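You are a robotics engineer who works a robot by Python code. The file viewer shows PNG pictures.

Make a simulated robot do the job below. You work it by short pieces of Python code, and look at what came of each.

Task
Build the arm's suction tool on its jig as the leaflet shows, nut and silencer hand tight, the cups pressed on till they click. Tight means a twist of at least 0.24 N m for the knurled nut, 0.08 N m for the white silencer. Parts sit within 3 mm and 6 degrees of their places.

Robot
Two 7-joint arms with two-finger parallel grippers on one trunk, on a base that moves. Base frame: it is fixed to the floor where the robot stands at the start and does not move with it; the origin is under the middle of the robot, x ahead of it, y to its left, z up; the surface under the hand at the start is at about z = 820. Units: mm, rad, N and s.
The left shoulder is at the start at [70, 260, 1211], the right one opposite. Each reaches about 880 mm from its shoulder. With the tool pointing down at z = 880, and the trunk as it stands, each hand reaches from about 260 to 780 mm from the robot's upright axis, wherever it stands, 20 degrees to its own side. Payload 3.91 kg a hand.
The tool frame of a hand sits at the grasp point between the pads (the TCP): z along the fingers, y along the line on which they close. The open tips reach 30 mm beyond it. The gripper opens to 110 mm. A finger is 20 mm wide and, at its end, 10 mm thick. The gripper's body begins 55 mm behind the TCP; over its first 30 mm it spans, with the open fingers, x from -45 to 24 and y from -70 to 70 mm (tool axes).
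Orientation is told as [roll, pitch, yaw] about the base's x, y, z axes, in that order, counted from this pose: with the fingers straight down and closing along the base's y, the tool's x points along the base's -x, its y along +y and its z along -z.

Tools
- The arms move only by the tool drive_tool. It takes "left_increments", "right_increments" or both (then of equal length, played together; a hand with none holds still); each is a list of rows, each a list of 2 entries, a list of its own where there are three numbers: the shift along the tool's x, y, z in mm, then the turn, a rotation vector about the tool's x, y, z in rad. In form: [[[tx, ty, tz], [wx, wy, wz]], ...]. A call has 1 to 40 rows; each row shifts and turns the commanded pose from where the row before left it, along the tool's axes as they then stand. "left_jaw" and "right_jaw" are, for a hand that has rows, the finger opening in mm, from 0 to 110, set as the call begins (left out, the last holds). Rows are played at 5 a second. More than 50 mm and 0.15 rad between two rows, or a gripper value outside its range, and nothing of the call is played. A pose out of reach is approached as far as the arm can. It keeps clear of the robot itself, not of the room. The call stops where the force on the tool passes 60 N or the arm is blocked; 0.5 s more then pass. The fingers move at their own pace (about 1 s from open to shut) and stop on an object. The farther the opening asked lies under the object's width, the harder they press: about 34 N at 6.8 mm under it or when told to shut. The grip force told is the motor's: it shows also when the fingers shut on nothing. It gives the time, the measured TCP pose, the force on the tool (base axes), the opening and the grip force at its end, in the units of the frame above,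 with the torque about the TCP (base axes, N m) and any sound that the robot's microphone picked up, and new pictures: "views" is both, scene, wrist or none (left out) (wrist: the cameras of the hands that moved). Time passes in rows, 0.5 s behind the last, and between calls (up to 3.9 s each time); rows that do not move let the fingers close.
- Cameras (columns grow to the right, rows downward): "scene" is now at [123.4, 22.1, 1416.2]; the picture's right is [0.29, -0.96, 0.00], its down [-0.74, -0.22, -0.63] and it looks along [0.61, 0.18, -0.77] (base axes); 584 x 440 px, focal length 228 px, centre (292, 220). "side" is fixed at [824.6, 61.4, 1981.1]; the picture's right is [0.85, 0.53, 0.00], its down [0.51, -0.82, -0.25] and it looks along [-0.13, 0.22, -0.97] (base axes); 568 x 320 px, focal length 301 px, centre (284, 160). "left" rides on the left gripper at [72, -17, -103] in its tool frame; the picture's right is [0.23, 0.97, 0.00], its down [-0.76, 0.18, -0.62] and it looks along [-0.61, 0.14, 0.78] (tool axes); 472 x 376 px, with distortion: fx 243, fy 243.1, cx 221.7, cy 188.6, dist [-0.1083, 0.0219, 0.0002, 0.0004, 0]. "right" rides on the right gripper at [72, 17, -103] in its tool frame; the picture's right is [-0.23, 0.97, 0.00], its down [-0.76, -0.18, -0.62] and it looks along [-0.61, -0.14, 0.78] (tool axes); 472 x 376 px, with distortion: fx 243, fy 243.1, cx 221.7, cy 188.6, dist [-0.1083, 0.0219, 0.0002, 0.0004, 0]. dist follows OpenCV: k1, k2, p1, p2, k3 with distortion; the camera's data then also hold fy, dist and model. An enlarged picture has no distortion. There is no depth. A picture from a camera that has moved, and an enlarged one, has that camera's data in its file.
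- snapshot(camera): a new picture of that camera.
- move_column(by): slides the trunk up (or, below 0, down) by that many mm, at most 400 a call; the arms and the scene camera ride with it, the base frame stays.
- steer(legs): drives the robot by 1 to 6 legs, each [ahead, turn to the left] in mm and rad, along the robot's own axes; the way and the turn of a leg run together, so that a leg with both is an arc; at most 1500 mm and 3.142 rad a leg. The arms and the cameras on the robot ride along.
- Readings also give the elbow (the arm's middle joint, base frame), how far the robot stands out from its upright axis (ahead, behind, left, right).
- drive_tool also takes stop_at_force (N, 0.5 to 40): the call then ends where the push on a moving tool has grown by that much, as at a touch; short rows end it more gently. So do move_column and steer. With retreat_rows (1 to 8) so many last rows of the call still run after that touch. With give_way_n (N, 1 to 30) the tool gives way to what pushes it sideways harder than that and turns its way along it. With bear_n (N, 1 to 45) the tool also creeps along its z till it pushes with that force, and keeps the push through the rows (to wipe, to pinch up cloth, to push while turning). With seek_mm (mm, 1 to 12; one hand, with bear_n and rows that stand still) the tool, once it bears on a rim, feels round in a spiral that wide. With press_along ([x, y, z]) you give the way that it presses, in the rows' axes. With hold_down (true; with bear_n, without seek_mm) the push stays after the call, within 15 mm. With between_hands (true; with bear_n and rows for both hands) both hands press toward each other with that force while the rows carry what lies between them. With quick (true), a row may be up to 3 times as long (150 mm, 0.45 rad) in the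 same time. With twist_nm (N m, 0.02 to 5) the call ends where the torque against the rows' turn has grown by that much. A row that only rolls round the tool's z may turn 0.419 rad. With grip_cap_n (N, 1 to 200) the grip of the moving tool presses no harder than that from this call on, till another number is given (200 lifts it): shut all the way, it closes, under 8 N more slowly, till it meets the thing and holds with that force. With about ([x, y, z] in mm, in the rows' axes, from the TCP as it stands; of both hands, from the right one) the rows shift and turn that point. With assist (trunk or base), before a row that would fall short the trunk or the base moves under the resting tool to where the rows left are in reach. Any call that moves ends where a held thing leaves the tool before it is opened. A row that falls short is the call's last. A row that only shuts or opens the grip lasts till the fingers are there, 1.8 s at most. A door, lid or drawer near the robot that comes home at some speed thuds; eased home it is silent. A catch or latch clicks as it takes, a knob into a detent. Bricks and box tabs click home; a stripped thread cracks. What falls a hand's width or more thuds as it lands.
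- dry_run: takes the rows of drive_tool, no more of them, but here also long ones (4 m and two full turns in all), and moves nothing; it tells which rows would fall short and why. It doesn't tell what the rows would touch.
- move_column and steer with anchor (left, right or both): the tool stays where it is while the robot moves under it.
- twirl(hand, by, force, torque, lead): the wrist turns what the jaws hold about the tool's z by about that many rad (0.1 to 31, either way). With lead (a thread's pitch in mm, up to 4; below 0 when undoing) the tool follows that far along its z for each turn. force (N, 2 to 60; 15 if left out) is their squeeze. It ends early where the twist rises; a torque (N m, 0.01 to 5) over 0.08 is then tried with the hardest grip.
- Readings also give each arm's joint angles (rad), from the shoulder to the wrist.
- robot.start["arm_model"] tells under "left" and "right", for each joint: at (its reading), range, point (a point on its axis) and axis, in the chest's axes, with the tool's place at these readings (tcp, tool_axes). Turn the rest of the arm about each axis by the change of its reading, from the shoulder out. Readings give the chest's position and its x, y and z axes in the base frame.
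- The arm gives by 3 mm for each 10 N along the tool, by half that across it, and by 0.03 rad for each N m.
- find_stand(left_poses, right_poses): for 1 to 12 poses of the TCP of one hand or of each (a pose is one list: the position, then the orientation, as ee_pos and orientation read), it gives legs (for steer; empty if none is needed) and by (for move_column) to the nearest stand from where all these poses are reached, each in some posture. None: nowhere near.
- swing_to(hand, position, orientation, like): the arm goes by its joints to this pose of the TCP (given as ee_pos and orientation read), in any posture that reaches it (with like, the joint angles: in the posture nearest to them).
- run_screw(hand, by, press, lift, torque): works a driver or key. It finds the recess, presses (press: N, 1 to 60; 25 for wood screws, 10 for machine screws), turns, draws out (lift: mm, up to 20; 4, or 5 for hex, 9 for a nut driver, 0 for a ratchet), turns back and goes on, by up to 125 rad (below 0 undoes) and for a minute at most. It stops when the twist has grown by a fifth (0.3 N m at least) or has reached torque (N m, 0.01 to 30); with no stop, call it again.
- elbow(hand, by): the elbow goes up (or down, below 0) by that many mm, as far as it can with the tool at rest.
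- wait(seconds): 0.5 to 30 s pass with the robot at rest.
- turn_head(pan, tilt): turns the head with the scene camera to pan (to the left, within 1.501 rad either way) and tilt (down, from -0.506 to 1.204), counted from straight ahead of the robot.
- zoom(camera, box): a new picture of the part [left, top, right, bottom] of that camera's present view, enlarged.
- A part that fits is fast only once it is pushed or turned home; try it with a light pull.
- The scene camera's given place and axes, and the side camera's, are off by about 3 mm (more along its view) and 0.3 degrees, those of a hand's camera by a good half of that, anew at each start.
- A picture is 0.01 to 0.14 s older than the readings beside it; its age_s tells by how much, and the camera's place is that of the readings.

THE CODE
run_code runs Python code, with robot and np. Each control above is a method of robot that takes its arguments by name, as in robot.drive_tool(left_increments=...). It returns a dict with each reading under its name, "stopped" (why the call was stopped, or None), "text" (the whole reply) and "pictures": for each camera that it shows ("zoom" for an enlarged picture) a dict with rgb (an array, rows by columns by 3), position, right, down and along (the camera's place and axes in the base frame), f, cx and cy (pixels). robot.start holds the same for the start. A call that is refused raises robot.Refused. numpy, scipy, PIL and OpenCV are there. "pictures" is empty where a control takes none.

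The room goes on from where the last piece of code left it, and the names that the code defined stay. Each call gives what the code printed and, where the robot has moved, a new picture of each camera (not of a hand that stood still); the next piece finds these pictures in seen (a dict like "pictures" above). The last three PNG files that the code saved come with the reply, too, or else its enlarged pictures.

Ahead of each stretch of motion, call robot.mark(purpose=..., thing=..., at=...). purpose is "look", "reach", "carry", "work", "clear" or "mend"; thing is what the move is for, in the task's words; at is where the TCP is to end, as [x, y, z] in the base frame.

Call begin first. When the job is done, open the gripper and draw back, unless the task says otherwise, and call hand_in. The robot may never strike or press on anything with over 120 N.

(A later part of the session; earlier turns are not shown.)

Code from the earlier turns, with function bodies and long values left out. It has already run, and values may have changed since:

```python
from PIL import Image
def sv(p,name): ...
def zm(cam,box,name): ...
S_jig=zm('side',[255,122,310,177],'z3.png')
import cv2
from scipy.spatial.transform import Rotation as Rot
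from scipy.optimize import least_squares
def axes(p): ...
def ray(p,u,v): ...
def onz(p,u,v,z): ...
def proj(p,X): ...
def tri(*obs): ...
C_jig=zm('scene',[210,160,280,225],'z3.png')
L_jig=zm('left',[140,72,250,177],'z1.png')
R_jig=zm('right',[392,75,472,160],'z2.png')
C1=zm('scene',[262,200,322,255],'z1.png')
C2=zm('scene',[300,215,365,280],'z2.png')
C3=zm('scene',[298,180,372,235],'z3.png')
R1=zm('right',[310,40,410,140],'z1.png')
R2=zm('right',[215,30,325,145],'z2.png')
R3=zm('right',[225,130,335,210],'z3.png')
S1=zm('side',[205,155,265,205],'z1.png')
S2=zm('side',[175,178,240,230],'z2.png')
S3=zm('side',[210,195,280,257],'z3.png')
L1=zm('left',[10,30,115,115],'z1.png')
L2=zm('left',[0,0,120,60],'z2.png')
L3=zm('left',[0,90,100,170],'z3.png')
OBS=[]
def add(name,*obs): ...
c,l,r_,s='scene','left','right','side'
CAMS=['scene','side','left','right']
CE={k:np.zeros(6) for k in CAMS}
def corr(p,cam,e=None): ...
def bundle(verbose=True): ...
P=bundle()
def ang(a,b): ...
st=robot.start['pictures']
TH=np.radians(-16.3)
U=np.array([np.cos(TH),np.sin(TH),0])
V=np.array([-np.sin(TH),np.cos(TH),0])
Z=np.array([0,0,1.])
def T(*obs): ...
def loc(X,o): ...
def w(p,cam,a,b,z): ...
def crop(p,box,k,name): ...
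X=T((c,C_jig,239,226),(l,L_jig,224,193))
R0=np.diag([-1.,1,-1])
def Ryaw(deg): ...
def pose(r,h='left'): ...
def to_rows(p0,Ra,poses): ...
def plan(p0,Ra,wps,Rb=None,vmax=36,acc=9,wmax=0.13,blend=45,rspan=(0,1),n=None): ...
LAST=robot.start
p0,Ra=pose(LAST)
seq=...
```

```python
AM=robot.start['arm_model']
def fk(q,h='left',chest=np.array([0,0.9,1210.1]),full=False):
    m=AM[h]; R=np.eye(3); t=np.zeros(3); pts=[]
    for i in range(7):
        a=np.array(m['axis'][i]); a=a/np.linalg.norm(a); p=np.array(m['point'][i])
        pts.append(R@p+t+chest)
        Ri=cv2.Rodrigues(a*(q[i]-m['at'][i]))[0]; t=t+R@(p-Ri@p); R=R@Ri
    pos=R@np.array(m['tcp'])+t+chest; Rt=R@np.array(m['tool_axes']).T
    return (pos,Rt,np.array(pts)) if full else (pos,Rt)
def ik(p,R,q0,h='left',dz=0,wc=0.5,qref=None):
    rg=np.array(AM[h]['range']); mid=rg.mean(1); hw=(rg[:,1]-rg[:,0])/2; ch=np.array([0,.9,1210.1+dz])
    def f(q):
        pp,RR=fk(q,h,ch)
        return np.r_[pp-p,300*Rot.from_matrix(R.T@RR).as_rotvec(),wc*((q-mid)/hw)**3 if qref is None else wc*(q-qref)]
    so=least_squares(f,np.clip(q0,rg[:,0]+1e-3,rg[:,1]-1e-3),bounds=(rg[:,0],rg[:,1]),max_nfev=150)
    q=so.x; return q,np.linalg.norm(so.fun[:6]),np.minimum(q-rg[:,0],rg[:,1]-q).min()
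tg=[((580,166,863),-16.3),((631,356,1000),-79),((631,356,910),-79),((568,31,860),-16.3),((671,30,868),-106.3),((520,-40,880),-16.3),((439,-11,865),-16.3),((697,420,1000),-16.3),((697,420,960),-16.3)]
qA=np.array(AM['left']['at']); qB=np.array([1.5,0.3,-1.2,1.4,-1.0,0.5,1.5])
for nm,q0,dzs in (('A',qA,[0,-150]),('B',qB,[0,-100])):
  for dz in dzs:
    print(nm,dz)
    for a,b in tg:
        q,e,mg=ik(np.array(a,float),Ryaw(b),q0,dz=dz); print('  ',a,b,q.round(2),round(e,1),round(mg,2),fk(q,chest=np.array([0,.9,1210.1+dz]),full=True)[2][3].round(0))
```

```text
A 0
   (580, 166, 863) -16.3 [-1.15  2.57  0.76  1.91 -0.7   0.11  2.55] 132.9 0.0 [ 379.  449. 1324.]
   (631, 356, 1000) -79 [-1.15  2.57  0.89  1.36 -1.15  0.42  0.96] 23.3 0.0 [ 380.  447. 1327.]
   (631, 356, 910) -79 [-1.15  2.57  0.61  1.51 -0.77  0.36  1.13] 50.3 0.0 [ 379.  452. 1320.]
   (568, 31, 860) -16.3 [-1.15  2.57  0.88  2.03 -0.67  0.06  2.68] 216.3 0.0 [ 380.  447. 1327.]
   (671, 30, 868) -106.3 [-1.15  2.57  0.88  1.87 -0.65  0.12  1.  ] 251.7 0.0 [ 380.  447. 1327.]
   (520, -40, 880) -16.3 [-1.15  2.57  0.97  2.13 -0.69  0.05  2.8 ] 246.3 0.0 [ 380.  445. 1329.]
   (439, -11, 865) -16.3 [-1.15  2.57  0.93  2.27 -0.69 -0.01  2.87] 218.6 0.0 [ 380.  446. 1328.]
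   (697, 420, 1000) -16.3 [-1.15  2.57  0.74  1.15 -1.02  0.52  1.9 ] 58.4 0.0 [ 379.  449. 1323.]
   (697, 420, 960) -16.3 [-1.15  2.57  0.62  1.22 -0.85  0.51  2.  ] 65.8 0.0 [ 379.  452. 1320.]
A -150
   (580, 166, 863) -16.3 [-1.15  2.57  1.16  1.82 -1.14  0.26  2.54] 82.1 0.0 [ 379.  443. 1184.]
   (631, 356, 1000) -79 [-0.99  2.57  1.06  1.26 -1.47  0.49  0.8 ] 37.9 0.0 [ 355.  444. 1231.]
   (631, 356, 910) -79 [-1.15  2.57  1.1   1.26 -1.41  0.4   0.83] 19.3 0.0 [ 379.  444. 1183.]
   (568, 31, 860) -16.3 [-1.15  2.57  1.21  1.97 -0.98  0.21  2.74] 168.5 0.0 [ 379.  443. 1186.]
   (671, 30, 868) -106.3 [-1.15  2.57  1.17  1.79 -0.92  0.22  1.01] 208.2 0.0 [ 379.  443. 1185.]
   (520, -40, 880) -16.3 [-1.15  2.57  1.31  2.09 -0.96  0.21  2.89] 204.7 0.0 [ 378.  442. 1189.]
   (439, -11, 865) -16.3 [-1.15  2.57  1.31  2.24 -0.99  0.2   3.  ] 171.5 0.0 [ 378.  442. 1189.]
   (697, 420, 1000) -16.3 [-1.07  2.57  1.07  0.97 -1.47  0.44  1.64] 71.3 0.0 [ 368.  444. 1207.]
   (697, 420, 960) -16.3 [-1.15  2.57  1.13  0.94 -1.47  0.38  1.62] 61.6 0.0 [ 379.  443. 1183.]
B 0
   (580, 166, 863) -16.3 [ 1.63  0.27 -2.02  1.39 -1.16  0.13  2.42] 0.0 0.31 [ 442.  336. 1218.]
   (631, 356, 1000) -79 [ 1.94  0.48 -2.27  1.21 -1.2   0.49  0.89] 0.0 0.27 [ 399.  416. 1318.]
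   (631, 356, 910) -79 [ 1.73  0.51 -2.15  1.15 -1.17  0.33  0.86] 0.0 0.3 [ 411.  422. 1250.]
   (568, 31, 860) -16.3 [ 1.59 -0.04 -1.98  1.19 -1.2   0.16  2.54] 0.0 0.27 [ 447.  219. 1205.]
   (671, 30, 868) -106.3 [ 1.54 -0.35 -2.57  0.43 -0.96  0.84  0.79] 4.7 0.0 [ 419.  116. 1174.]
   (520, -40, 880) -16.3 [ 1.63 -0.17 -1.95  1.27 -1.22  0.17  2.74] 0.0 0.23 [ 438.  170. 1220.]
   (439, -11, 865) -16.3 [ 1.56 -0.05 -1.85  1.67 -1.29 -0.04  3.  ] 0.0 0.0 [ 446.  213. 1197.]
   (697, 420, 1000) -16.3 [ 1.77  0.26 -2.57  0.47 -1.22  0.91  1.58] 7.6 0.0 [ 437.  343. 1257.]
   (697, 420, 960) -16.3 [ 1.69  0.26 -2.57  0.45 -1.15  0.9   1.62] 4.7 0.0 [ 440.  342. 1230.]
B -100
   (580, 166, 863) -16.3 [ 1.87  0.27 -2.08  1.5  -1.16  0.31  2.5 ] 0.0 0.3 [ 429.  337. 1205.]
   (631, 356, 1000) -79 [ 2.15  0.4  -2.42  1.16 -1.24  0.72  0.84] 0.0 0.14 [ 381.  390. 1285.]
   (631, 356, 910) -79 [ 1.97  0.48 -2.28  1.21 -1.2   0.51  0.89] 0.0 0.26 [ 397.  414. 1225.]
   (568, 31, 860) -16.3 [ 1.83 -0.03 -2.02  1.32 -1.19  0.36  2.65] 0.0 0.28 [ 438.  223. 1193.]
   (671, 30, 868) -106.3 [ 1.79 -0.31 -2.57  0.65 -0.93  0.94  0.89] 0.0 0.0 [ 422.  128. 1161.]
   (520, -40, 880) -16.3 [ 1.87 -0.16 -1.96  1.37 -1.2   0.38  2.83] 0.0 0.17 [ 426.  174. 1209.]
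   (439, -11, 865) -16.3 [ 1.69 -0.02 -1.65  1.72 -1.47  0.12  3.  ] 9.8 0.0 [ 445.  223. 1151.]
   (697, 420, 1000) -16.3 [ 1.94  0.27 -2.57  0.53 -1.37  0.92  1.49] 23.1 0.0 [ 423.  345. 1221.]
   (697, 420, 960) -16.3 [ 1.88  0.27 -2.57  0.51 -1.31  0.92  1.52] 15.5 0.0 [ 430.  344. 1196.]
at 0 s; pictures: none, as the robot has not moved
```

```python
Rb_=Rot.from_euler('z',-16.3,degrees=True).as_matrix()
print('table edge',[ (onz(corr(st[c],c),*uv,820)@Rb_).round(0) for uv in [(103,166),(378,335)]])
print('leaf',(np.array([[575,550,820],[716,502,1083],[693,952,820]])@Rb_).round(0))
tg2=tg+[((499,191,865),-16.3),((565,292,960),-16.3),((631,356,1000),-106.3)]
for dz in (0,-50):
  for a,b in tg2:
    q,e,mg=ik(np.array(a,float)@Rb_,Ryaw(b+16.3),qB,dz=dz); print(dz,a,b,q.round(2),round(e,1),round(mg,2))
for tgt in [(580,166,1130),(580,166,1050),(580,166,980),(500,250,1050),(450,300,1100)]:
    pt=np.array(tgt,float)@Rb_
    for qr in (qB,np.array([1.9,1.0,-2.0,1.7,-1,.5,2.2]),np.array([1.3,.8,-1.2,1.7,-1.3,0,2.2])):
        q,e,mg=ik(pt,Ryaw(0),qr,qref=qr)
        ps=np.array([fk(qA+(q-qA)*t)[0] for t in np.linspace(0,1,21)])
        d=ps[-1]-ps[0]; tt=np.clip((ps-ps[0])@d/(d@d),0,1); dev=np.linalg.norm(ps-ps[0]-tt[:,None]*d,axis=1)
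        print(tgt,q.round(2),round(e,1),'dev',dev.max().round(0),ps[dev.argmax()].round(0),'minz',ps[:,2].min().round(0))
print(robot.find_stand(left_poses=[[*a,0,0,float(np.radians(b))] for a,b in tg2]))
```

```text
table edge [array([ 333., 1133.,  820.]), array([331., -48., 820.])]
leaf [[ 398.  689.  820.]
 [ 546.  683. 1083.]
 [ 398. 1108.  820.]]
0 (580, 166, 863) -16.3 [ 1.65  0.72 -2.02  1.75 -1.17 -0.01  2.59] 0.0 0.3
0 (631, 356, 1000) -79 [ 2.12  0.99 -2.31  1.55 -1.31  0.3   0.97] 0.0 0.15
0 (631, 356, 910) -79 [ 1.82  1.02 -2.13  1.51 -1.24  0.15  0.95] 0.0 0.23
0 (568, 31, 860) -16.3 [ 1.62  0.39 -1.99  1.62 -1.17  0.03  2.8 ] 0.0 0.2
0 (671, 30, 868) -106.3 [ 1.63  0.26 -2.1   1.1  -1.13  0.28  0.89] 0.0 0.33
0 (520, -40, 880) -16.3 [ 1.63  0.23 -1.92  1.67 -1.23  0.03  3.  ] 0.0 0.0
0 (439, -11, 865) -16.3 [ 1.38  0.35 -1.62  1.86 -1.47 -0.15  3.  ] 38.3 0.0
0 (697, 420, 1000) -16.3 [ 1.99  0.87 -2.35  1.01 -1.32  0.46  1.67] 0.0 0.14
0 (697, 420, 960) -16.3 [ 1.88  0.89 -2.26  1.01 -1.29  0.4   1.68] 0.0 0.18
0 (499, 191, 865) -16.3 [ 1.68  0.83 -2.06  2.1  -1.17 -0.14  2.79] 0.0 0.21
0 (565, 292, 960) -16.3 [ 2.02  1.02 -2.19  1.92 -1.28  0.14  2.41] 0.0 0.19
0 (631, 356, 1000) -106.3 [ 2.12  0.99 -2.31  1.55 -1.31  0.3   0.49] 0.0 0.15
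-50 (580, 166, 863) -16.3 [ 1.8   0.72 -2.08  1.82 -1.18  0.08  2.64] 0.0 0.28
-50 (631, 356, 1000) -79 [ 2.27  0.94 -2.4   1.54 -1.35  0.4   0.96] 0.0 0.12
-50 (631, 356, 910) -79 [ 1.99  1.01 -2.23  1.54 -1.28  0.23  0.97] 0.0 0.19
-50 (568, 31, 860) -16.3 [ 1.75  0.39 -2.02  1.69 -1.17  0.12  2.85] 0.0 0.15
-50 (671, 30, 868) -106.3 [ 1.75  0.26 -2.14  1.18 -1.14  0.36  0.94] 0.0 0.33
-50 (520, -40, 880) -16.3 [ 1.64  0.26 -1.73  1.7  -1.42  0.05  3.  ] 0.0 0.0
-50 (439, -11, 865) -16.3 [ 1.51  0.36 -1.63  1.88 -1.47 -0.01  3.  ] 50.8 0.0
-50 (697, 420, 1000) -16.3 [ 2.11  0.81 -2.47  0.99 -1.36  0.56  1.64] 0.0 0.1
-50 (697, 420, 960) -16.3 [ 2.01  0.86 -2.37  1.01 -1.33  0.48  1.67] 0.0 0.13
-50 (499, 191, 865) -16.3 [ 1.85  0.83 -2.11  2.17 -1.19 -0.03  2.85] 0.0 0.15
-50 (565, 292, 960) -16.3 [ 2.19  1.   -2.27  1.93 -1.31  0.25  2.42] 0.0 0.16
-50 (631, 356, 1000) -106.3 [ 2.27  0.94 -2.4   1.54 -1.35  0.4   0.48] 0.0 0.12
(580, 166, 1130) [ 2.24  0.68 -2.03  1.78 -1.47  0.5   2.58] 0.0 dev 251.0 [ 367.  584. 1083.] minz 998.0
(580, 166, 1130) [ 2.25  0.67 -2.04  1.78 -1.46  0.5   2.58] 0.0 dev 250.0 [ 367.  584. 1082.] minz 997.0
(580, 166, 1130) [ 2.24  0.68 -2.03  1.78 -1.47  0.5   2.58] 0.0 dev 251.0 [ 367.  584. 1083.] minz 998.0
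(580, 166, 1050) [ 2.01  0.74 -1.9   1.84 -1.47  0.3   2.63] 0.0 dev 260.0 [ 364.  581. 1045.] minz 961.0
(580, 166, 1050) [ 2.1   0.71 -2.05  1.85 -1.34  0.34  2.65] 0.0 dev 257.0 [ 366.  587. 1067.] minz 958.0
(580, 166, 1050) [ 2.01  0.74 -1.9   1.84 -1.47  0.3   2.63] 0.0 dev 260.0 [ 364.  581. 1045.] minz 961.0
(580, 166, 980) [ 1.79  0.77 -1.79  1.83 -1.47  0.13  2.63] 0.0 dev 275.0 [ 361.  594. 1033.] minz 920.0
(580, 166, 980) [ 1.96  0.72 -2.08  1.86 -1.25  0.21  2.67] 0.0 dev 269.0 [ 364.  582. 1017.] minz 914.0
(580, 166, 980) [ 1.79  0.77 -1.79  1.83 -1.47  0.13  2.63] 0.0 dev 275.0 [ 361.  594. 1033.] minz 920.0
(500, 250, 1050) [ 2.18  1.01 -1.99  2.22 -1.47  0.31  2.73] 0.0 dev 217.0 [ 352.  577. 1121.] minz 990.0
(500, 250, 1050) [ 2.21  1.   -2.05  2.22 -1.43  0.31  2.73] 0.0 dev 217.0 [ 352.  578. 1119.] minz 988.0
(500, 250, 1050) [ 2.18  1.01 -1.99  2.22 -1.47  0.31  2.73] 0.0 dev 217.0 [ 352.  577. 1121.] minz 990.0
(450, 300, 1100) [ 2.63  1.11 -2.29  2.37 -1.47  0.48  2.69] 0.0 dev 163.0 [ 353.  567. 1158.] minz 1028.0
(450, 300, 1100) [ 2.63  1.11 -2.29  2.37 -1.47  0.48  2.69] 0.0 dev 163.0 [ 353.  567. 1158.] minz 1028.0
(450, 300, 1100) [ 2.63  1.11 -2.29  2.37 -1.47  0.48  2.69] 0.0 dev 163.0 [ 353.  567. 1158.] minz 1028.0
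{'stopped': None, 'text': 'legs: [[0.0, -0.524]]\nby: -200.0', 'legs': [[0.0, -0.524]], 'by': -200.0, 'pictures': {}}
at 0 s; pictures: scene, side
```

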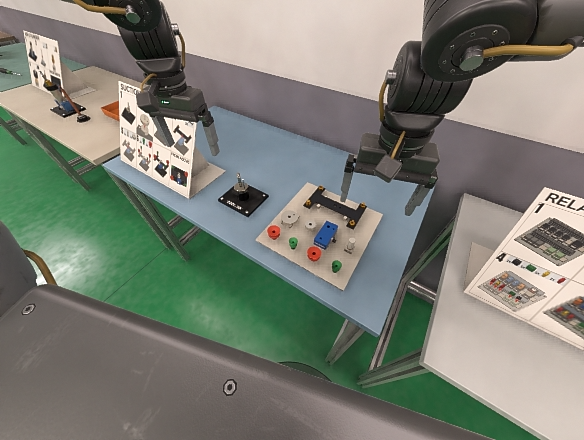

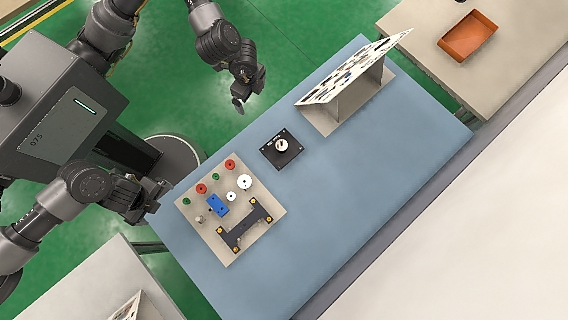

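```python
robot.mark(purpose='reach',thing='spacer disc',at=[592,224,1132])
LAST=robot.steer(legs=[[0,-0.284]]); print(LAST['text'])
sc=LAST['pictures']['scene']
uv=proj(sc,[[575,550,820],[716,502,1083],[693,952,820],[834,904,1083]]); print(uv)
lo=uv.min(0)-5; hi=uv.max(0)+5
Z1=zm('scene',[int(lo[0]),int(lo[1]),int(hi[0]),int(hi[1])],'z1.png')
```

```text
time: 1.6
left_ee_pos: [594.1, 221.5, 1132.0]
left_orientation: [0.0, -0.001, -0.291]
left_wrist_force: [-0.6, 0.6, 0.0]
left_torque: [0.0, -0.03, -0.02]
left_finger_gap: 109.9
left_grasp_force: 0.1
left_joint angles: [-0.607, 2.536, 0.531, 1.794, -1.051, 0.646, 2.52]
left_elbow: [395.5, 366.1, 1458.1]
right_ee_pos: [422.4, -171.5, 1123.4]
right_orientation: [-0.001, -0.001, -0.292]
right_wrist_force: [0.3, 0.4, 0.3]
right_torque: [0.01, 0.05, 0.02]
right_finger_gap: 110.2
right_grasp_force: 0.1
right_joint angles: [2.145, 0.138, -1.747, 1.827, -1.326, 0.527, -3.009]
right_elbow: [295.0, -382.7, 1411.5]
trunk travel left (down, up): [-721.0, 219.0]
robot x, y, heading: [0.4, 0.2, -0.29]
stands out: [559.0, 284.0, 547.0, 342.0]
chest position: [0.9, 0.8, 1210.7]
chest axes: [[0.9585, -0.2851, 0.0001], [0.2851, 0.9585, -0.0013], [0.0003, 0.0013, 1.0]]
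head pan, tilt: [0.291, 0.885]
[[120.005 228.394]
 [106.486 130.368]
 [ 23.966 201.935]
 [ -3.651 110.01 ]]
Traceback (most recent call last):
  File "code14", line 7, in <module>
    Z1=zm('scene',[int(lo[0]),int(lo[1]),int(hi[0]),int(hi[1])],'z1.png')
  File "code1", line 6, in zm
    r=robot.zoom(camera=cam,box=box)
Refused: -8 is not a number from 0 to 584
at 2 s; pictures: scene, right, left, side
```

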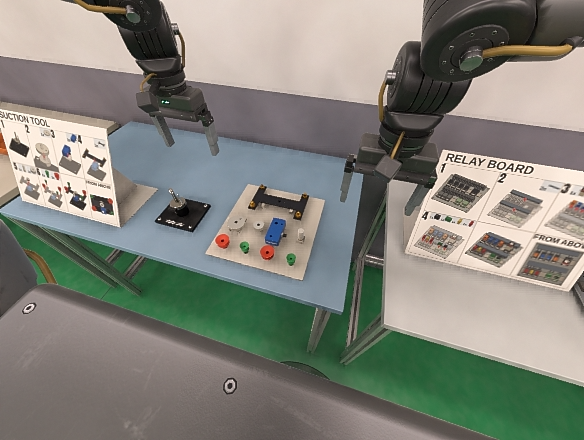

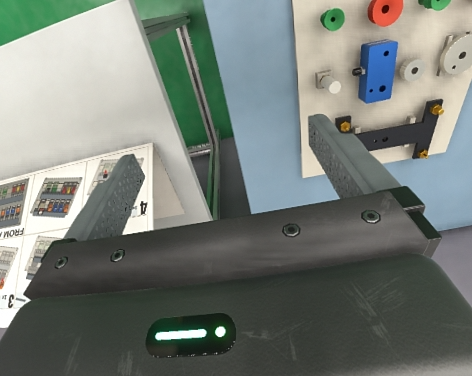

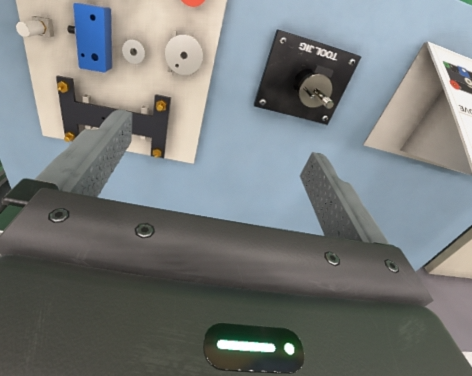

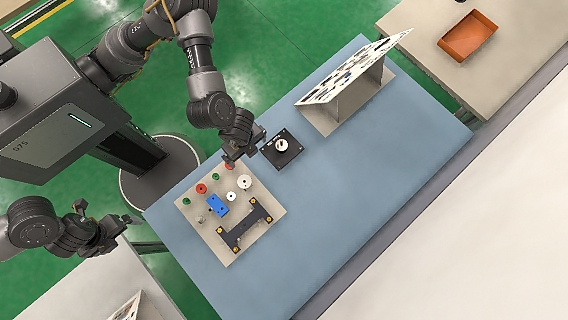

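```python
Z1=zm('scene',[0,105,125,232],'z1.png')
Z2=zm('scene',[15,120,80,178],'z2.png')
Z3=zm('scene',[48,125,116,185],'z3.png')
```

```text
at 2 s; pictures: z1.png, z2.png, z3.png
```

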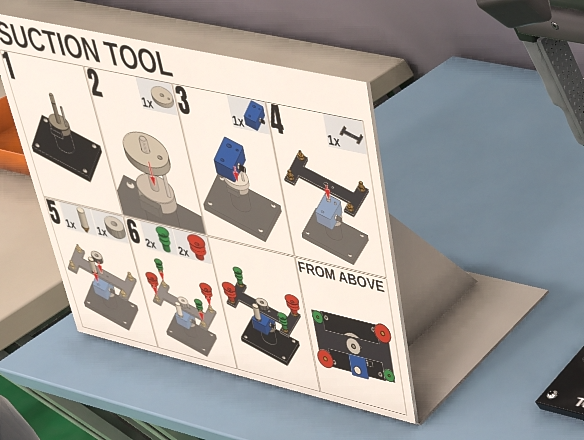

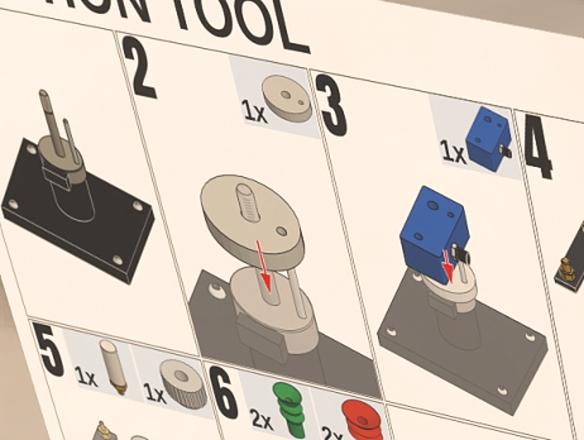

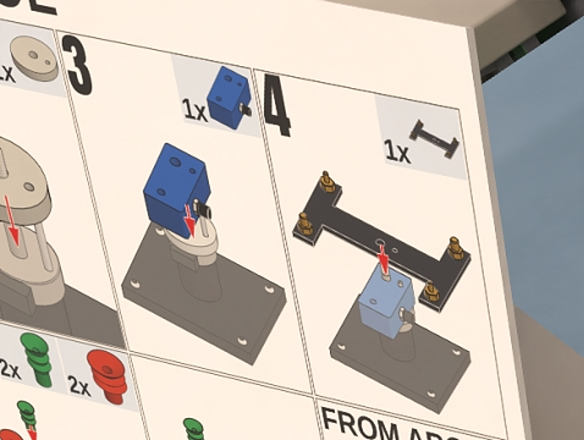

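```python
L4=zm('left',[250,22,365,130],'z1.png')
L5=zm('left',[65,0,215,90],'z2.png')
C7=zm('scene',[150,180,215,235],'z3.png')
for h in ('left','right'):
    p,R=pose(LAST,h); print(R.T@(seen[h]['position']-p)); print((R.T@axes(seen[h])).T)
rr=robot.snapshot(camera='left'); print(rr['text'], rr.keys())
```

```text
[  73.626  -15.924 -105.074]
[[ 0.228  0.974  0.001]
 [-0.763  0.179 -0.622]
 [-0.605  0.141  0.783]]
[  72.501   17.023 -102.19 ]
[[-0.222  0.975 -0.001]
 [-0.763 -0.174 -0.623]
 [-0.607 -0.138  0.783]]
taken dict_keys(['stopped', 'text', 'taken', 'pictures'])
at 2 s; pictures: z1.png, z2.png, z3.png
```

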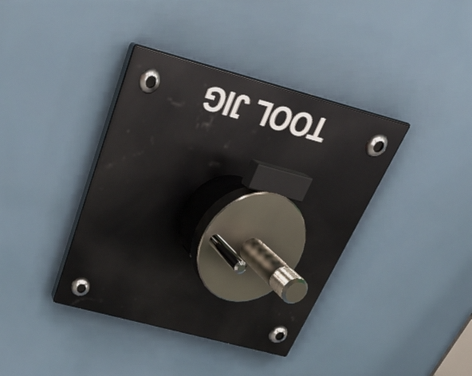

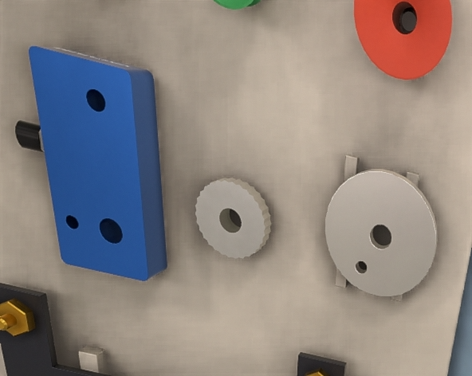

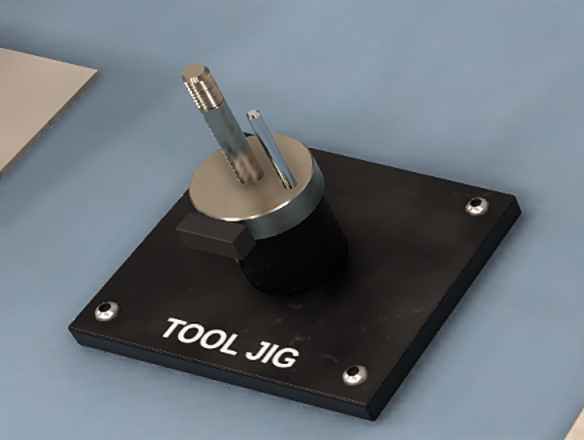

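```python
def addp(cam,p,d):
    for n,(u,v) in d.items(): OBS.append((n,cam,p,u,v))
addp(l,L4,dict(FR=(150,81),FL=(378,146),BR=(81,288),BL=(279,336),studtop=(295,291),pintop=(241,268)))
addp(l,L5,dict(blk=(111,231),blkpin=(72,222),blkport=(96,100),nut=(230.5,220),disc=(381,236),discpin=(361.5,267),red1=(404.5,18)))
addp(c,C7,dict(FR=(354,372),FL=(105,309),BR=(477,204),studtop=(195,72),pintop=(252,114)))
P=bundle()
CT=[]
for rr,pp in ((robot.start,st['left']),(LAST,seen['left'])):
    p,R=pose(rr); CT.append((R.T@(pp['position']-p),R.T@axes(pp)))
done=False
for tgt,yw in [((580,166,1000),-16.3),((580,166,1050),-16.3),((560,200,1030),-16.3),((530,230,1040),-16.3),((500,250,1050),-16.3),((520,300,1070),-16.3),((480,300,1080),-16.3),((450,300,1100),-16.3)]:
    q,e,mg=ik(np.array(tgt,float)@Rb_,Ryaw(yw+16.6),qB)
    robot.mark(purpose='reach',thing='spacer disc',at=list(tgt))
    try:
        LAST=robot.swing_to(hand='left',position=list(tgt),orientation=[0,0,float(np.radians(yw))],like=[float(x) for x in q]); print(tgt,LAST['text']); done=True; break
    except robot.Refused as ex: print(tgt,ex)
```

```text
scene [-0.492  2.003 -1.828] [-0.156  0.162  0.013]
side [-0.682 -0.741  0.826] [ 0.085 -0.029  0.112]
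left [-0.697  0.874  4.318] [ 0.004  0.053 -0.158]
right [ 0.257  0.217 -1.749] [-0.008  0.07  -0.008]
BL [693.905 397.521 832.774] [1.9 1.3 2.3] [0.3 0.  0.5 0.1]
BR [661.071 286.079 832.233] [1.7 1.1 2.2] [0.7 0.2 0.6 0.2 0.2 0.4]
FL [601.494 424.988 832.233] [1.6 1.3 2.2] [0.8 0.8 0.4 0.2 0.4]
FR [568.674 313.179 832.441] [1.5 1.  2.2] [0.3 1.3 0.5 1.3 0.4 0.6]
bFL [736.267  94.443 860.969] [1.8 1.  2.1] [0.8 0.2 1.1 0.8]
bFR [691.909 -59.073 861.112] [1.7 1.  2.2] [0.7 1.  0.2]
bNL [650.189 119.965 861.228] [1.6 0.9 2.1] [1.  0.7 1.4]
bNR [605.977 -33.586 860.275] [1.5 0.9 2.2] [0.5 1.3 0.9]
blk [568.339  35.863 851.629] [1.4 0.8 2.2] [0.1 0.4 0.3 0.5]
blkpin [563.488  18.332 851.249] [1.4 0.8 2.2] [0.4 0.4 0.3 0.6]
blkport [518.115  49.73  851.49 ] [1.3 0.7 2.2] [0.1 0.2 0.3 0.3]
disc [580.04  166.228 841.349] [1.5 0.8 2.2] [0.1 0.3 0.3 0.3 0.4]
discpin [593.243 153.821 841.41 ] [1.5 0.8 2.2] [0.1 0.4 0.2 0.4 0.3]
flange [630.765 355.298 880.186] [1.7 1.1 2.1] [0.7 0.5 0.7]
green1 [479.447 123.607 854.543] [1.2 0.7 2.1] [0.2 0.1 0.6 0.3]
green2 [439.772 -10.928 854.859] [1.1 0.7 2.3] [0.3 0.5 0.2]
nut [568.394  92.659 842.494] [1.4 0.8 2.2] [0.1 0.5 0.3 0. ]
pintop [626.151 338.109 920.638] [1.6 1.1 2. ] [1.  1.2 0.9 0.5 0.5]
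pl [670.712  30.529 843.645] [1.7 0.9 2.2] [0.5 0.4 0.2 0.5]
plpin [665.802  13.306 843.627] [1.6 0.9 2.2] [0.3 0.4 0.1 0.3]
red1 [499.373 190.768 854.474] [1.3 0.8 2.1] [0.3 0.3 0.3 0.4 0.3]
red2 [459.617  56.373 854.794] [1.2 0.7 2.2] [0.2 0.2 0.2]
sil [520.307 -39.723 876.342] [1.3 0.8 2.2] [0.5 0.6 0.4]
studtop [631.165 355.209 937.614] [1.6 1.1 1.9] [0.4 0.5 0.2 1.1 0.9]
(580, 166, 1000) time: 7.2
left_ee_pos: [581.3, 167.1, 1000.1]
left_orientation: [-0.005, 0.0, -0.284]
left_wrist_force: [-0.1, 0.4, -0.4]
left_torque: [0.01, 0.01, -0.01]
left_finger_gap: 109.9
left_grasp_force: 0.1
left_joint angles: [2.066, 0.703, -2.19, 1.878, -1.187, 0.272, 2.686]
left_elbow: [468.4, 365.3, 1338.7]
right_ee_pos: [421.9, -173.7, 1121.8]
right_orientation: [0.0, 0.0, -0.289]
right_wrist_force: [-0.2, 0.0, 0.1]
right_torque: [0.01, -0.03, 0.01]
right_finger_gap: 110.2
right_grasp_force: 0.1
right_joint angles: [2.147, 0.138, -1.747, 1.827, -1.328, 0.527, -3.009]
right_elbow: [295.2, -381.8, 1412.7]
trunk travel left (down, up): [-721.0, 219.0]
robot x, y, heading: [0.4, 0.2, -0.29]
stands out: [560.0, 284.0, 567.0, 344.0]
chest position: [-0.4, 0.2, 1210.5]
chest axes: [[0.9586, -0.2849, -0.0002], [0.2849, 0.9586, 0.0001], [0.0002, -0.0002, 1.0]]
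head pan, tilt: [0.291, 0.885]
at 7 s; pictures: scene, left, side
```

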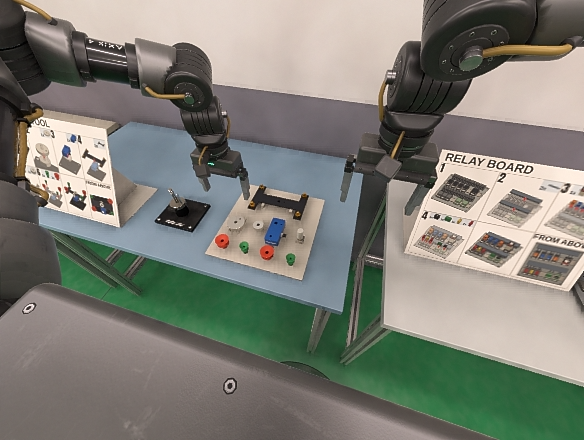

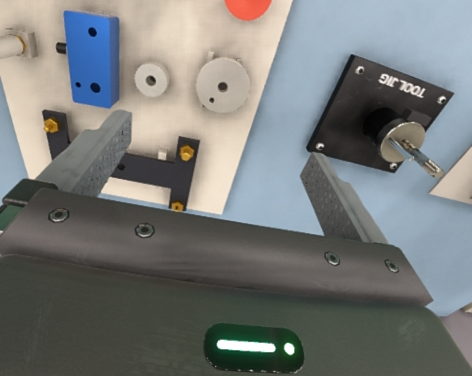

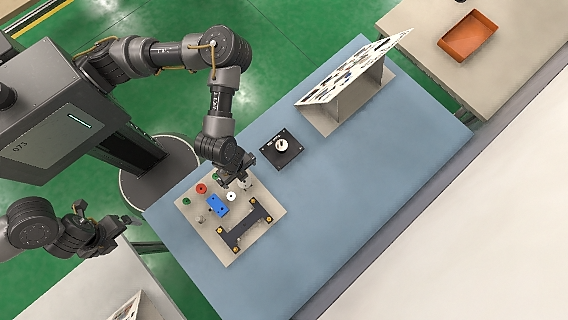

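```python
def note_cam(rr,pp):
    p,R=pose(rr); CT.append((R.T@(pp['position']-p),R.T@axes(pp))); return CT[-1][0]
print(note_cam(LAST,seen['left']))
L6=zm('left',[185,45,260,120],'z1.png')
LF1=zm('left',[70,95,150,175],'z2.png')
LF2=zm('left',[285,135,365,215],'z3.png')
```

```text
[  73.568  -17.935 -104.812]
at 7 s; pictures: z1.png, z2.png, z3.png
```

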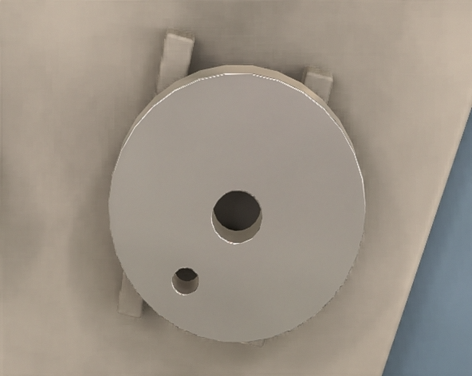

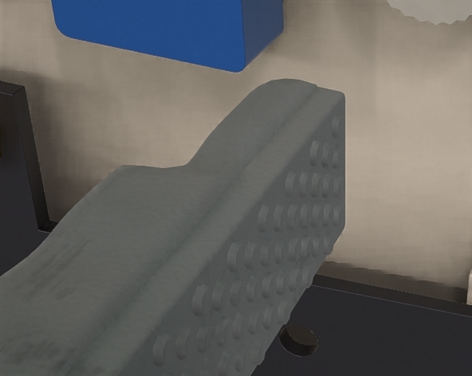

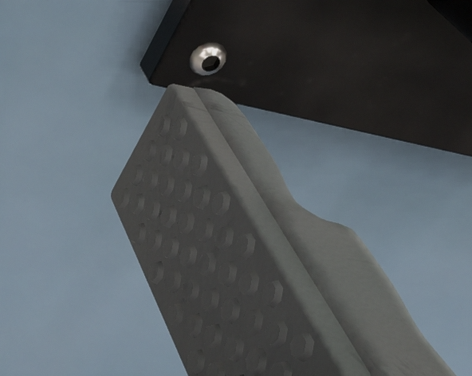

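```python
L7=zm('left',[305,50,460,185],'z1.png')
L8=zm('left',[50,5,180,115],'z2.png')
C8=zm('scene',[190,145,265,210],'z3.png')
```

```text
at 7 s; pictures: z1.png, z2.png, z3.png
```

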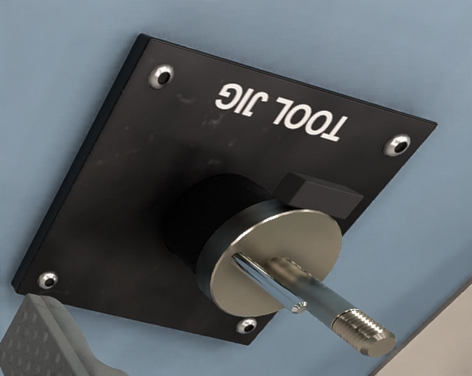

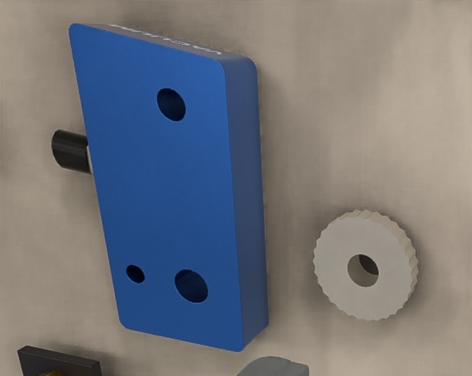

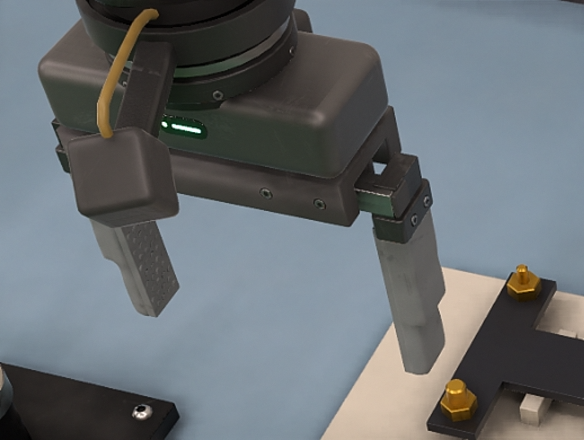

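```python
addp(l,L6,dict(disc=(237,217),discpin=(185.5,281)))
addp(l,L7,dict(FR=(163,77),FL=(400,147),BR=(49,281),BL=(249,327),studtop=(382,346),pintop=(299,308)))
addp(l,L8,dict(blk=(191,286),blkpin=(135.5,273.5),blkport=(171,105),nut=(363,270)))
P=bundle()
CAMP=np.mean([x[0] for x in CT],0); CAMR=Rot.from_matrix([x[1] for x in CT]).mean().as_matrix()
print(CAMP,CAMR.T)
def toolpose(pp):
    R=axes(pp)@CAMR.T; return np.array(pp['position'])-R@CAMP,R
def rpy(R): return Rot.from_matrix(R@R0).as_euler('xyz',degrees=True)
def tray_(pp,u,v):
    o,d=ray(corr(pp,l),u,v); p,R=toolpose(pp); return R.T@(o-p),R.T@d
print(toolpose(L6)[0],rpy(toolpose(L6)[1]))
for pp,uv,y in [(LF1,(345,93),-55),(LF1,(345,228),-55),(LF2,(170,84),55),(LF2,(110,196),55)]:
    o,d=tray_(pp,*uv); print(o,o+d*(y-o[1])/d[1],o+d*(30-o[2])/d[2])
from PIL import ImageDraw
def circ(X,rad,n=48,R=np.eye(3)):
    t=np.linspace(0,2*np.pi,n,endpoint=False); return np.array(X)+rad*np.c_[np.cos(t),np.sin(t),0*t]@R.T
def overlay(pp,cam,sets,name,k=2):
    im=Image.fromarray(pp['rgb']); im=im.resize((im.width*k,im.height*k),Image.BICUBIC); d=ImageDraw.Draw(im)
    cols=['red','cyan','yellow','magenta','lime','blue','orange','white']
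    for i,S in enumerate(sets):
        for u,v in np.atleast_2d(proj(corr(pp,cam),S)):
            u=(u+.5)*k-.5;v=(v+.5)*k-.5; d.ellipse([u-1,v-1,u+1,v+1],fill=cols[i%8])
    im.save(name)
overlay(L6,l,[circ(P['disc'],28),circ(P['disc']-9*Z,28),circ(P['disc'],5.5,16),circ(P['disc']-9*Z,5.5,16)],'z1.png')
overlay(C1,c,[circ(P['disc'],28),circ(P['disc']-9*Z,28),circ(P['nut'],17),circ(P['nut']-14*Z,17)],'z2.png')
```

```text
scene [-0.657  1.935 -2.804] [-0.122  0.149 -0.034]
side [-1.689 -1.306  2.255] [ 0.125 -0.095  0.071]
left [-0.968 -0.321  1.837] [-0.107  0.04  -0.229]
right [ 0.25   0.297 -3.798] [-0.032  0.105 -0.048]
BL [691.299 396.546 835.941] [1.2 1.  1.6] [0.3 0.2 0.5 0.4 0.5]
BR [658.738 285.485 835.34 ] [1.1 0.9 1.6] [0.6 0.3 0.7 0.1 0.1 0.5 0.3]
FL [599.451 423.851 835.17 ] [1.1 1.  1.5] [0.9 0.7 0.2 0.7 0.5 1.3]
FR [566.68  312.396 835.504] [1.  0.8 1.5] [0.3 1.4 0.4 1.4 0.6 0.5 0.2]
bFL [733.898  94.58  864.092] [1.2 0.9 1.6] [0.9 0.2 1.2 0.9]
bFR [689.874 -58.432 864.126] [1.2 0.9 1.7] [0.8 1.  0.2]
bNL [648.108 119.953 864.239] [1.1 0.9 1.6] [1.  0.8 1.4]
bNR [604.207 -33.109 863.235] [1.1 0.8 1.7] [0.5 1.3 0.9]
blk [566.497  36.041 854.76 ] [0.9 0.8 1.6] [0.1 0.3 0.1 0.6 0.4]
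blkpin [561.734  18.599 854.282] [0.9 0.8 1.6] [0.4 0.3 0.3 0.5 0.1]
blkport [516.58   49.836 854.481] [0.8 0.7 1.6] [0.2 0.3 0.4 0.2 0.3]
disc [578.292 165.989 844.385] [1.  0.8 1.6] [0.4 0.1 0.3 0.1 0.8 0.7]
discpin [591.436 153.685 844.476] [1.  0.8 1.6] [0.3 0.6 0.  0.4 0.3 0.6]
flange [628.516 354.482 883.061] [1.1 0.9 1.6] [0.7 0.6 0.7]
green1 [477.957 123.485 857.373] [0.8 0.7 1.6] [0.4 0.1 0.7 0.4]
green2 [438.507 -10.674 857.802] [0.8 0.7 1.7] [0.3 0.5 0.2]
nut [566.573  92.691 845.488] [0.9 0.7 1.6] [0.3 0.5 0.2 0.  0.2]
pintop [623.988 337.324 922.998] [1.  0.9 1.4] [0.4 1.2 0.8 0.8 0.9 0.9]
pl [668.633  30.838 846.783] [1.1 0.9 1.6] [0.4 0.3 0.2 0.4]
plpin [663.754  13.67  846.766] [1.1 0.9 1.6] [0.3 0.3 0.2 0.2]
red1 [497.737 190.421 857.361] [0.9 0.7 1.5] [0.4 0.3 0.4 0.4 0.4]
red2 [458.224  56.415 857.748] [0.8 0.7 1.7] [0.2 0.3 0.2]
sil [518.822 -39.301 879.188] [0.9 0.7 1.7] [0.5 0.6 0.3]
studtop [628.551 354.335 940.64 ] [1.  0.9 1.4] [0.5 0.7 1.  1.3 1.5 0.9]
[  73.226  -17.075 -105.034] [[ 0.226  0.974 -0.   ]
 [-0.763  0.177 -0.622]
 [-0.606  0.141  0.783]]
[580.789 166.537 999.917] [ -0.208  -0.01  -16.246]
[  72.138  -17.816 -103.396] [ 13.466 -55.     24.848] [ 11.108 -56.494  30.   ]
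[  72.138  -17.816 -103.396] [ -5.311 -55.     24.844] [ -8.425 -56.495  30.   ]
[  72.138  -17.816 -103.396] [11.394 55.    28.967] [10.92  55.568 30.   ]
[  72.138  -17.816 -103.396] [-7.999 55.    28.881] [-8.677 55.616 30.   ]
at 7 s; pictures: z1.png, z2.png
```

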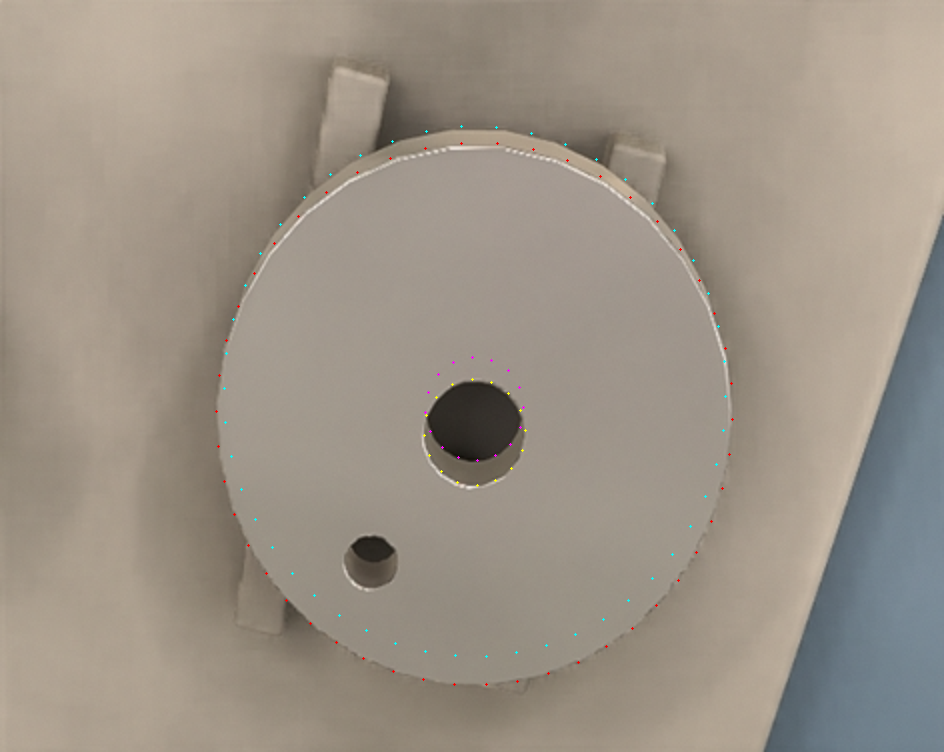

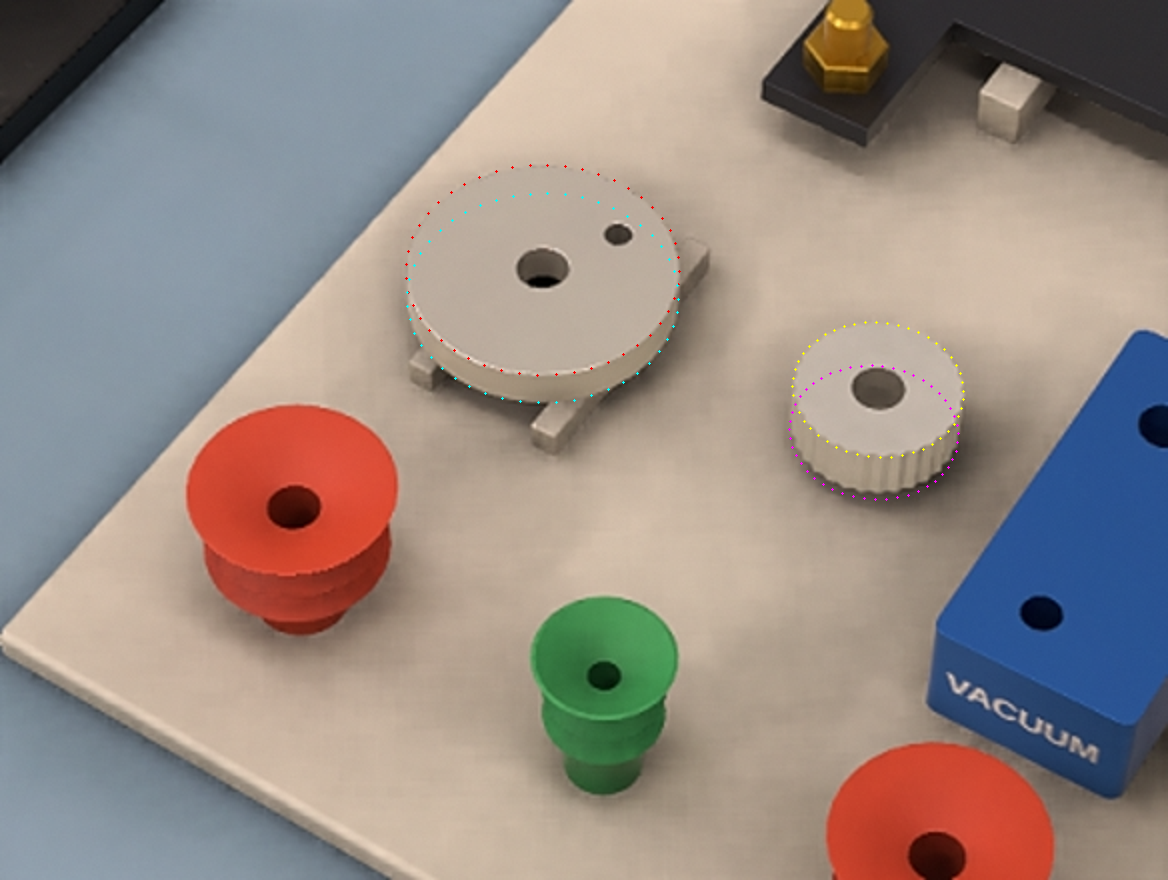

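```python
CMD=[np.array([580,166,1000.]),Ryaw(-16.3)]
def now():
    pp=robot.snapshot(camera='left')['pictures']['left']; return toolpose(pp)
def report(rr):
    global LAST
    LAST=rr; pp=robot.snapshot(camera='left')['pictures']['left']; note_cam(rr,pp); p,R=toolpose(pp)
    skip=('right_','trunk','robot x','stands','chest axes','head pan','left_elbow','left_orient')
    print(' | '.join(x for x in rr['text'].split('\n') if not x.startswith(skip)))
    print('   cam-pose',p.round(2),rpy(R).round(2),'cmd',CMD[0].round(2),rpy(CMD[1]).round(2))
    return p,R
def drive(poses,**kw):
    rows=to_rows(CMD[0],CMD[1],poses)
    rr=robot.drive_tool(left_increments=rows,**kw)
    CMD[0],CMD[1]=poses[-1][0].copy(),poses[-1][1].copy()
    p,R=report(rr)
    if rr['stopped'] or 'bear_n' in kw or 'give_way_n' in kw: CMD[0],CMD[1]=p,R
    return rr
def move(wps,yaw=None,pk={},**kw):
    return drive(plan(CMD[0],CMD[1],wps,None if yaw is None else Ryaw(yaw),**pk),**kw)
def still(n=1,**kw): return drive([(CMD[0],CMD[1])]*n,**kw)
def zat(cam,X,half,name):
    pp=robot.snapshot(camera=cam)['pictures'][cam]; u,v=proj(corr(pp,cam),X); H,W=pp['rgb'].shape[:2]
    hh=half*pp['f']/((np.array(X)-pp['position'])@pp['along']); hw=hh*W/H
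    return zm(cam,[int(max(0,u-hw)),int(max(0,v-hh)),int(min(W,u+hw)),int(min(H,v+hh))],name)
tgt=[579.2,166.1,888]
robot.mark(purpose='reach',thing='spacer disc',at=[579,166,866])
move([tgt],left_jaw=72)
L9=zat('left',P['disc'],45,'z1.png')
```

```text
time: 9.1 | left_ee_pos: [579.6, 167.0, 886.2] | left_wrist_force: [0.5, -0.3, -0.9] | left_torque: [-0.02, -0.01, 0.0] | left_finger_gap: 72.0 | left_grasp_force: 0.1 | left_joint angles: [1.758, 0.719, -2.11, 1.799, -1.133, 0.049, 2.628] | left joints allow a turn about the tool's z of: [5.76, -0.349] | chest position: [-0.4, 0.6, 1210.2]
   cam-pose [581.54 166.43 886.62] [ -0.24  -0.1  -16.17] cmd [579.2 166.1 888. ] [  0.    0.  -16.3]
at 9 s; pictures: scene, left, side, z1.png
```

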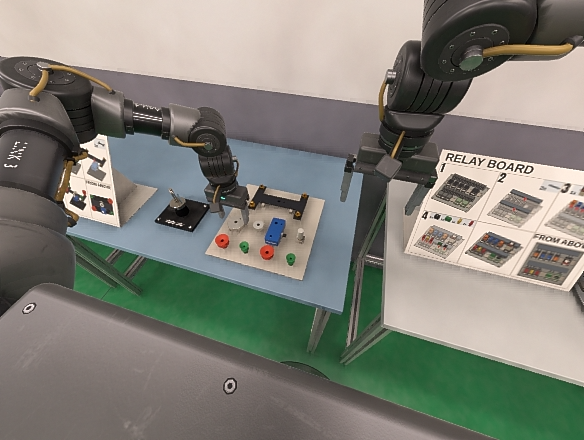

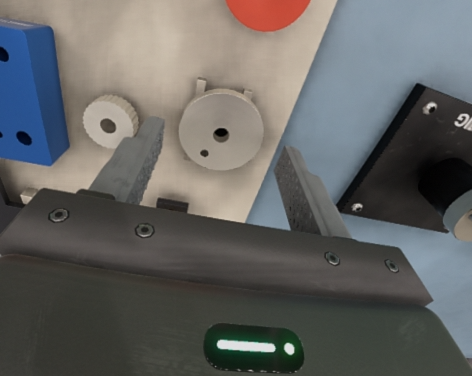

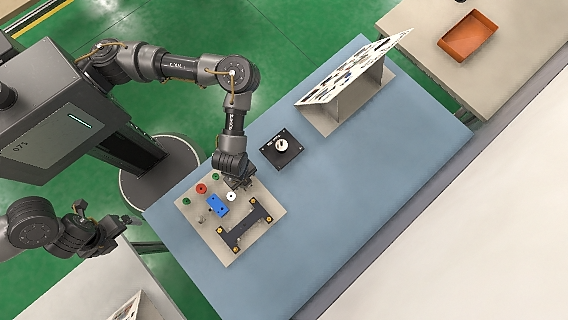

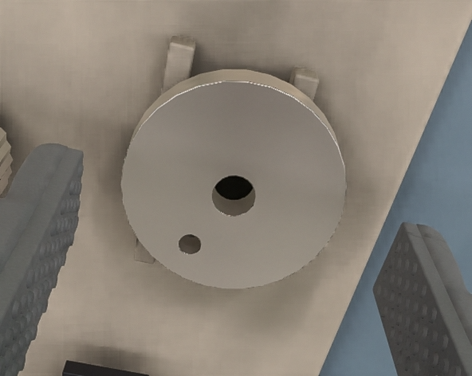

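```python
print([x[0] for x in CT])
for i in range(2):
    p,R=now(); print(p,rpy(R))
print(toolpose(seen['left'])[0],toolpose(L9)[0])
L10=zm('left',[0,40,170,170],'z1.png')
L11=zm('left',[330,80,472,225],'z2.png')
C9=zat('scene',P['disc'],60,'z3.png')
for n in ('disc','discpin'): print(n,proj(corr(L9,l),P[n]))
for n in ('nut','blk'): print(n,proj(corr(L10,l),P[n]))
for n in ('FR','BR'): print(n,proj(corr(L11,l),P[n]))
```

```text
[array([  72.483,  -17.367, -105.217]), array([  73.626,  -15.924, -105.074]), array([  73.568,  -17.935, -104.812]), array([  71.571,  -17.082, -105.206])]
[581.538 166.425 886.624] [ -0.242  -0.101 -16.174]
[581.538 166.425 886.624] [ -0.242  -0.101 -16.174]
[581.538 166.425 886.624] [581.538 166.425 886.624]
disc [237.668 194.634]
discpin [192.973 243.169]
nut [318.842 254.301]
blk [ 87.622 279.027]
FR [337.675  81.214]
BR [130.422 329.525]
at 9 s; pictures: z1.png, z2.png, z3.png
```

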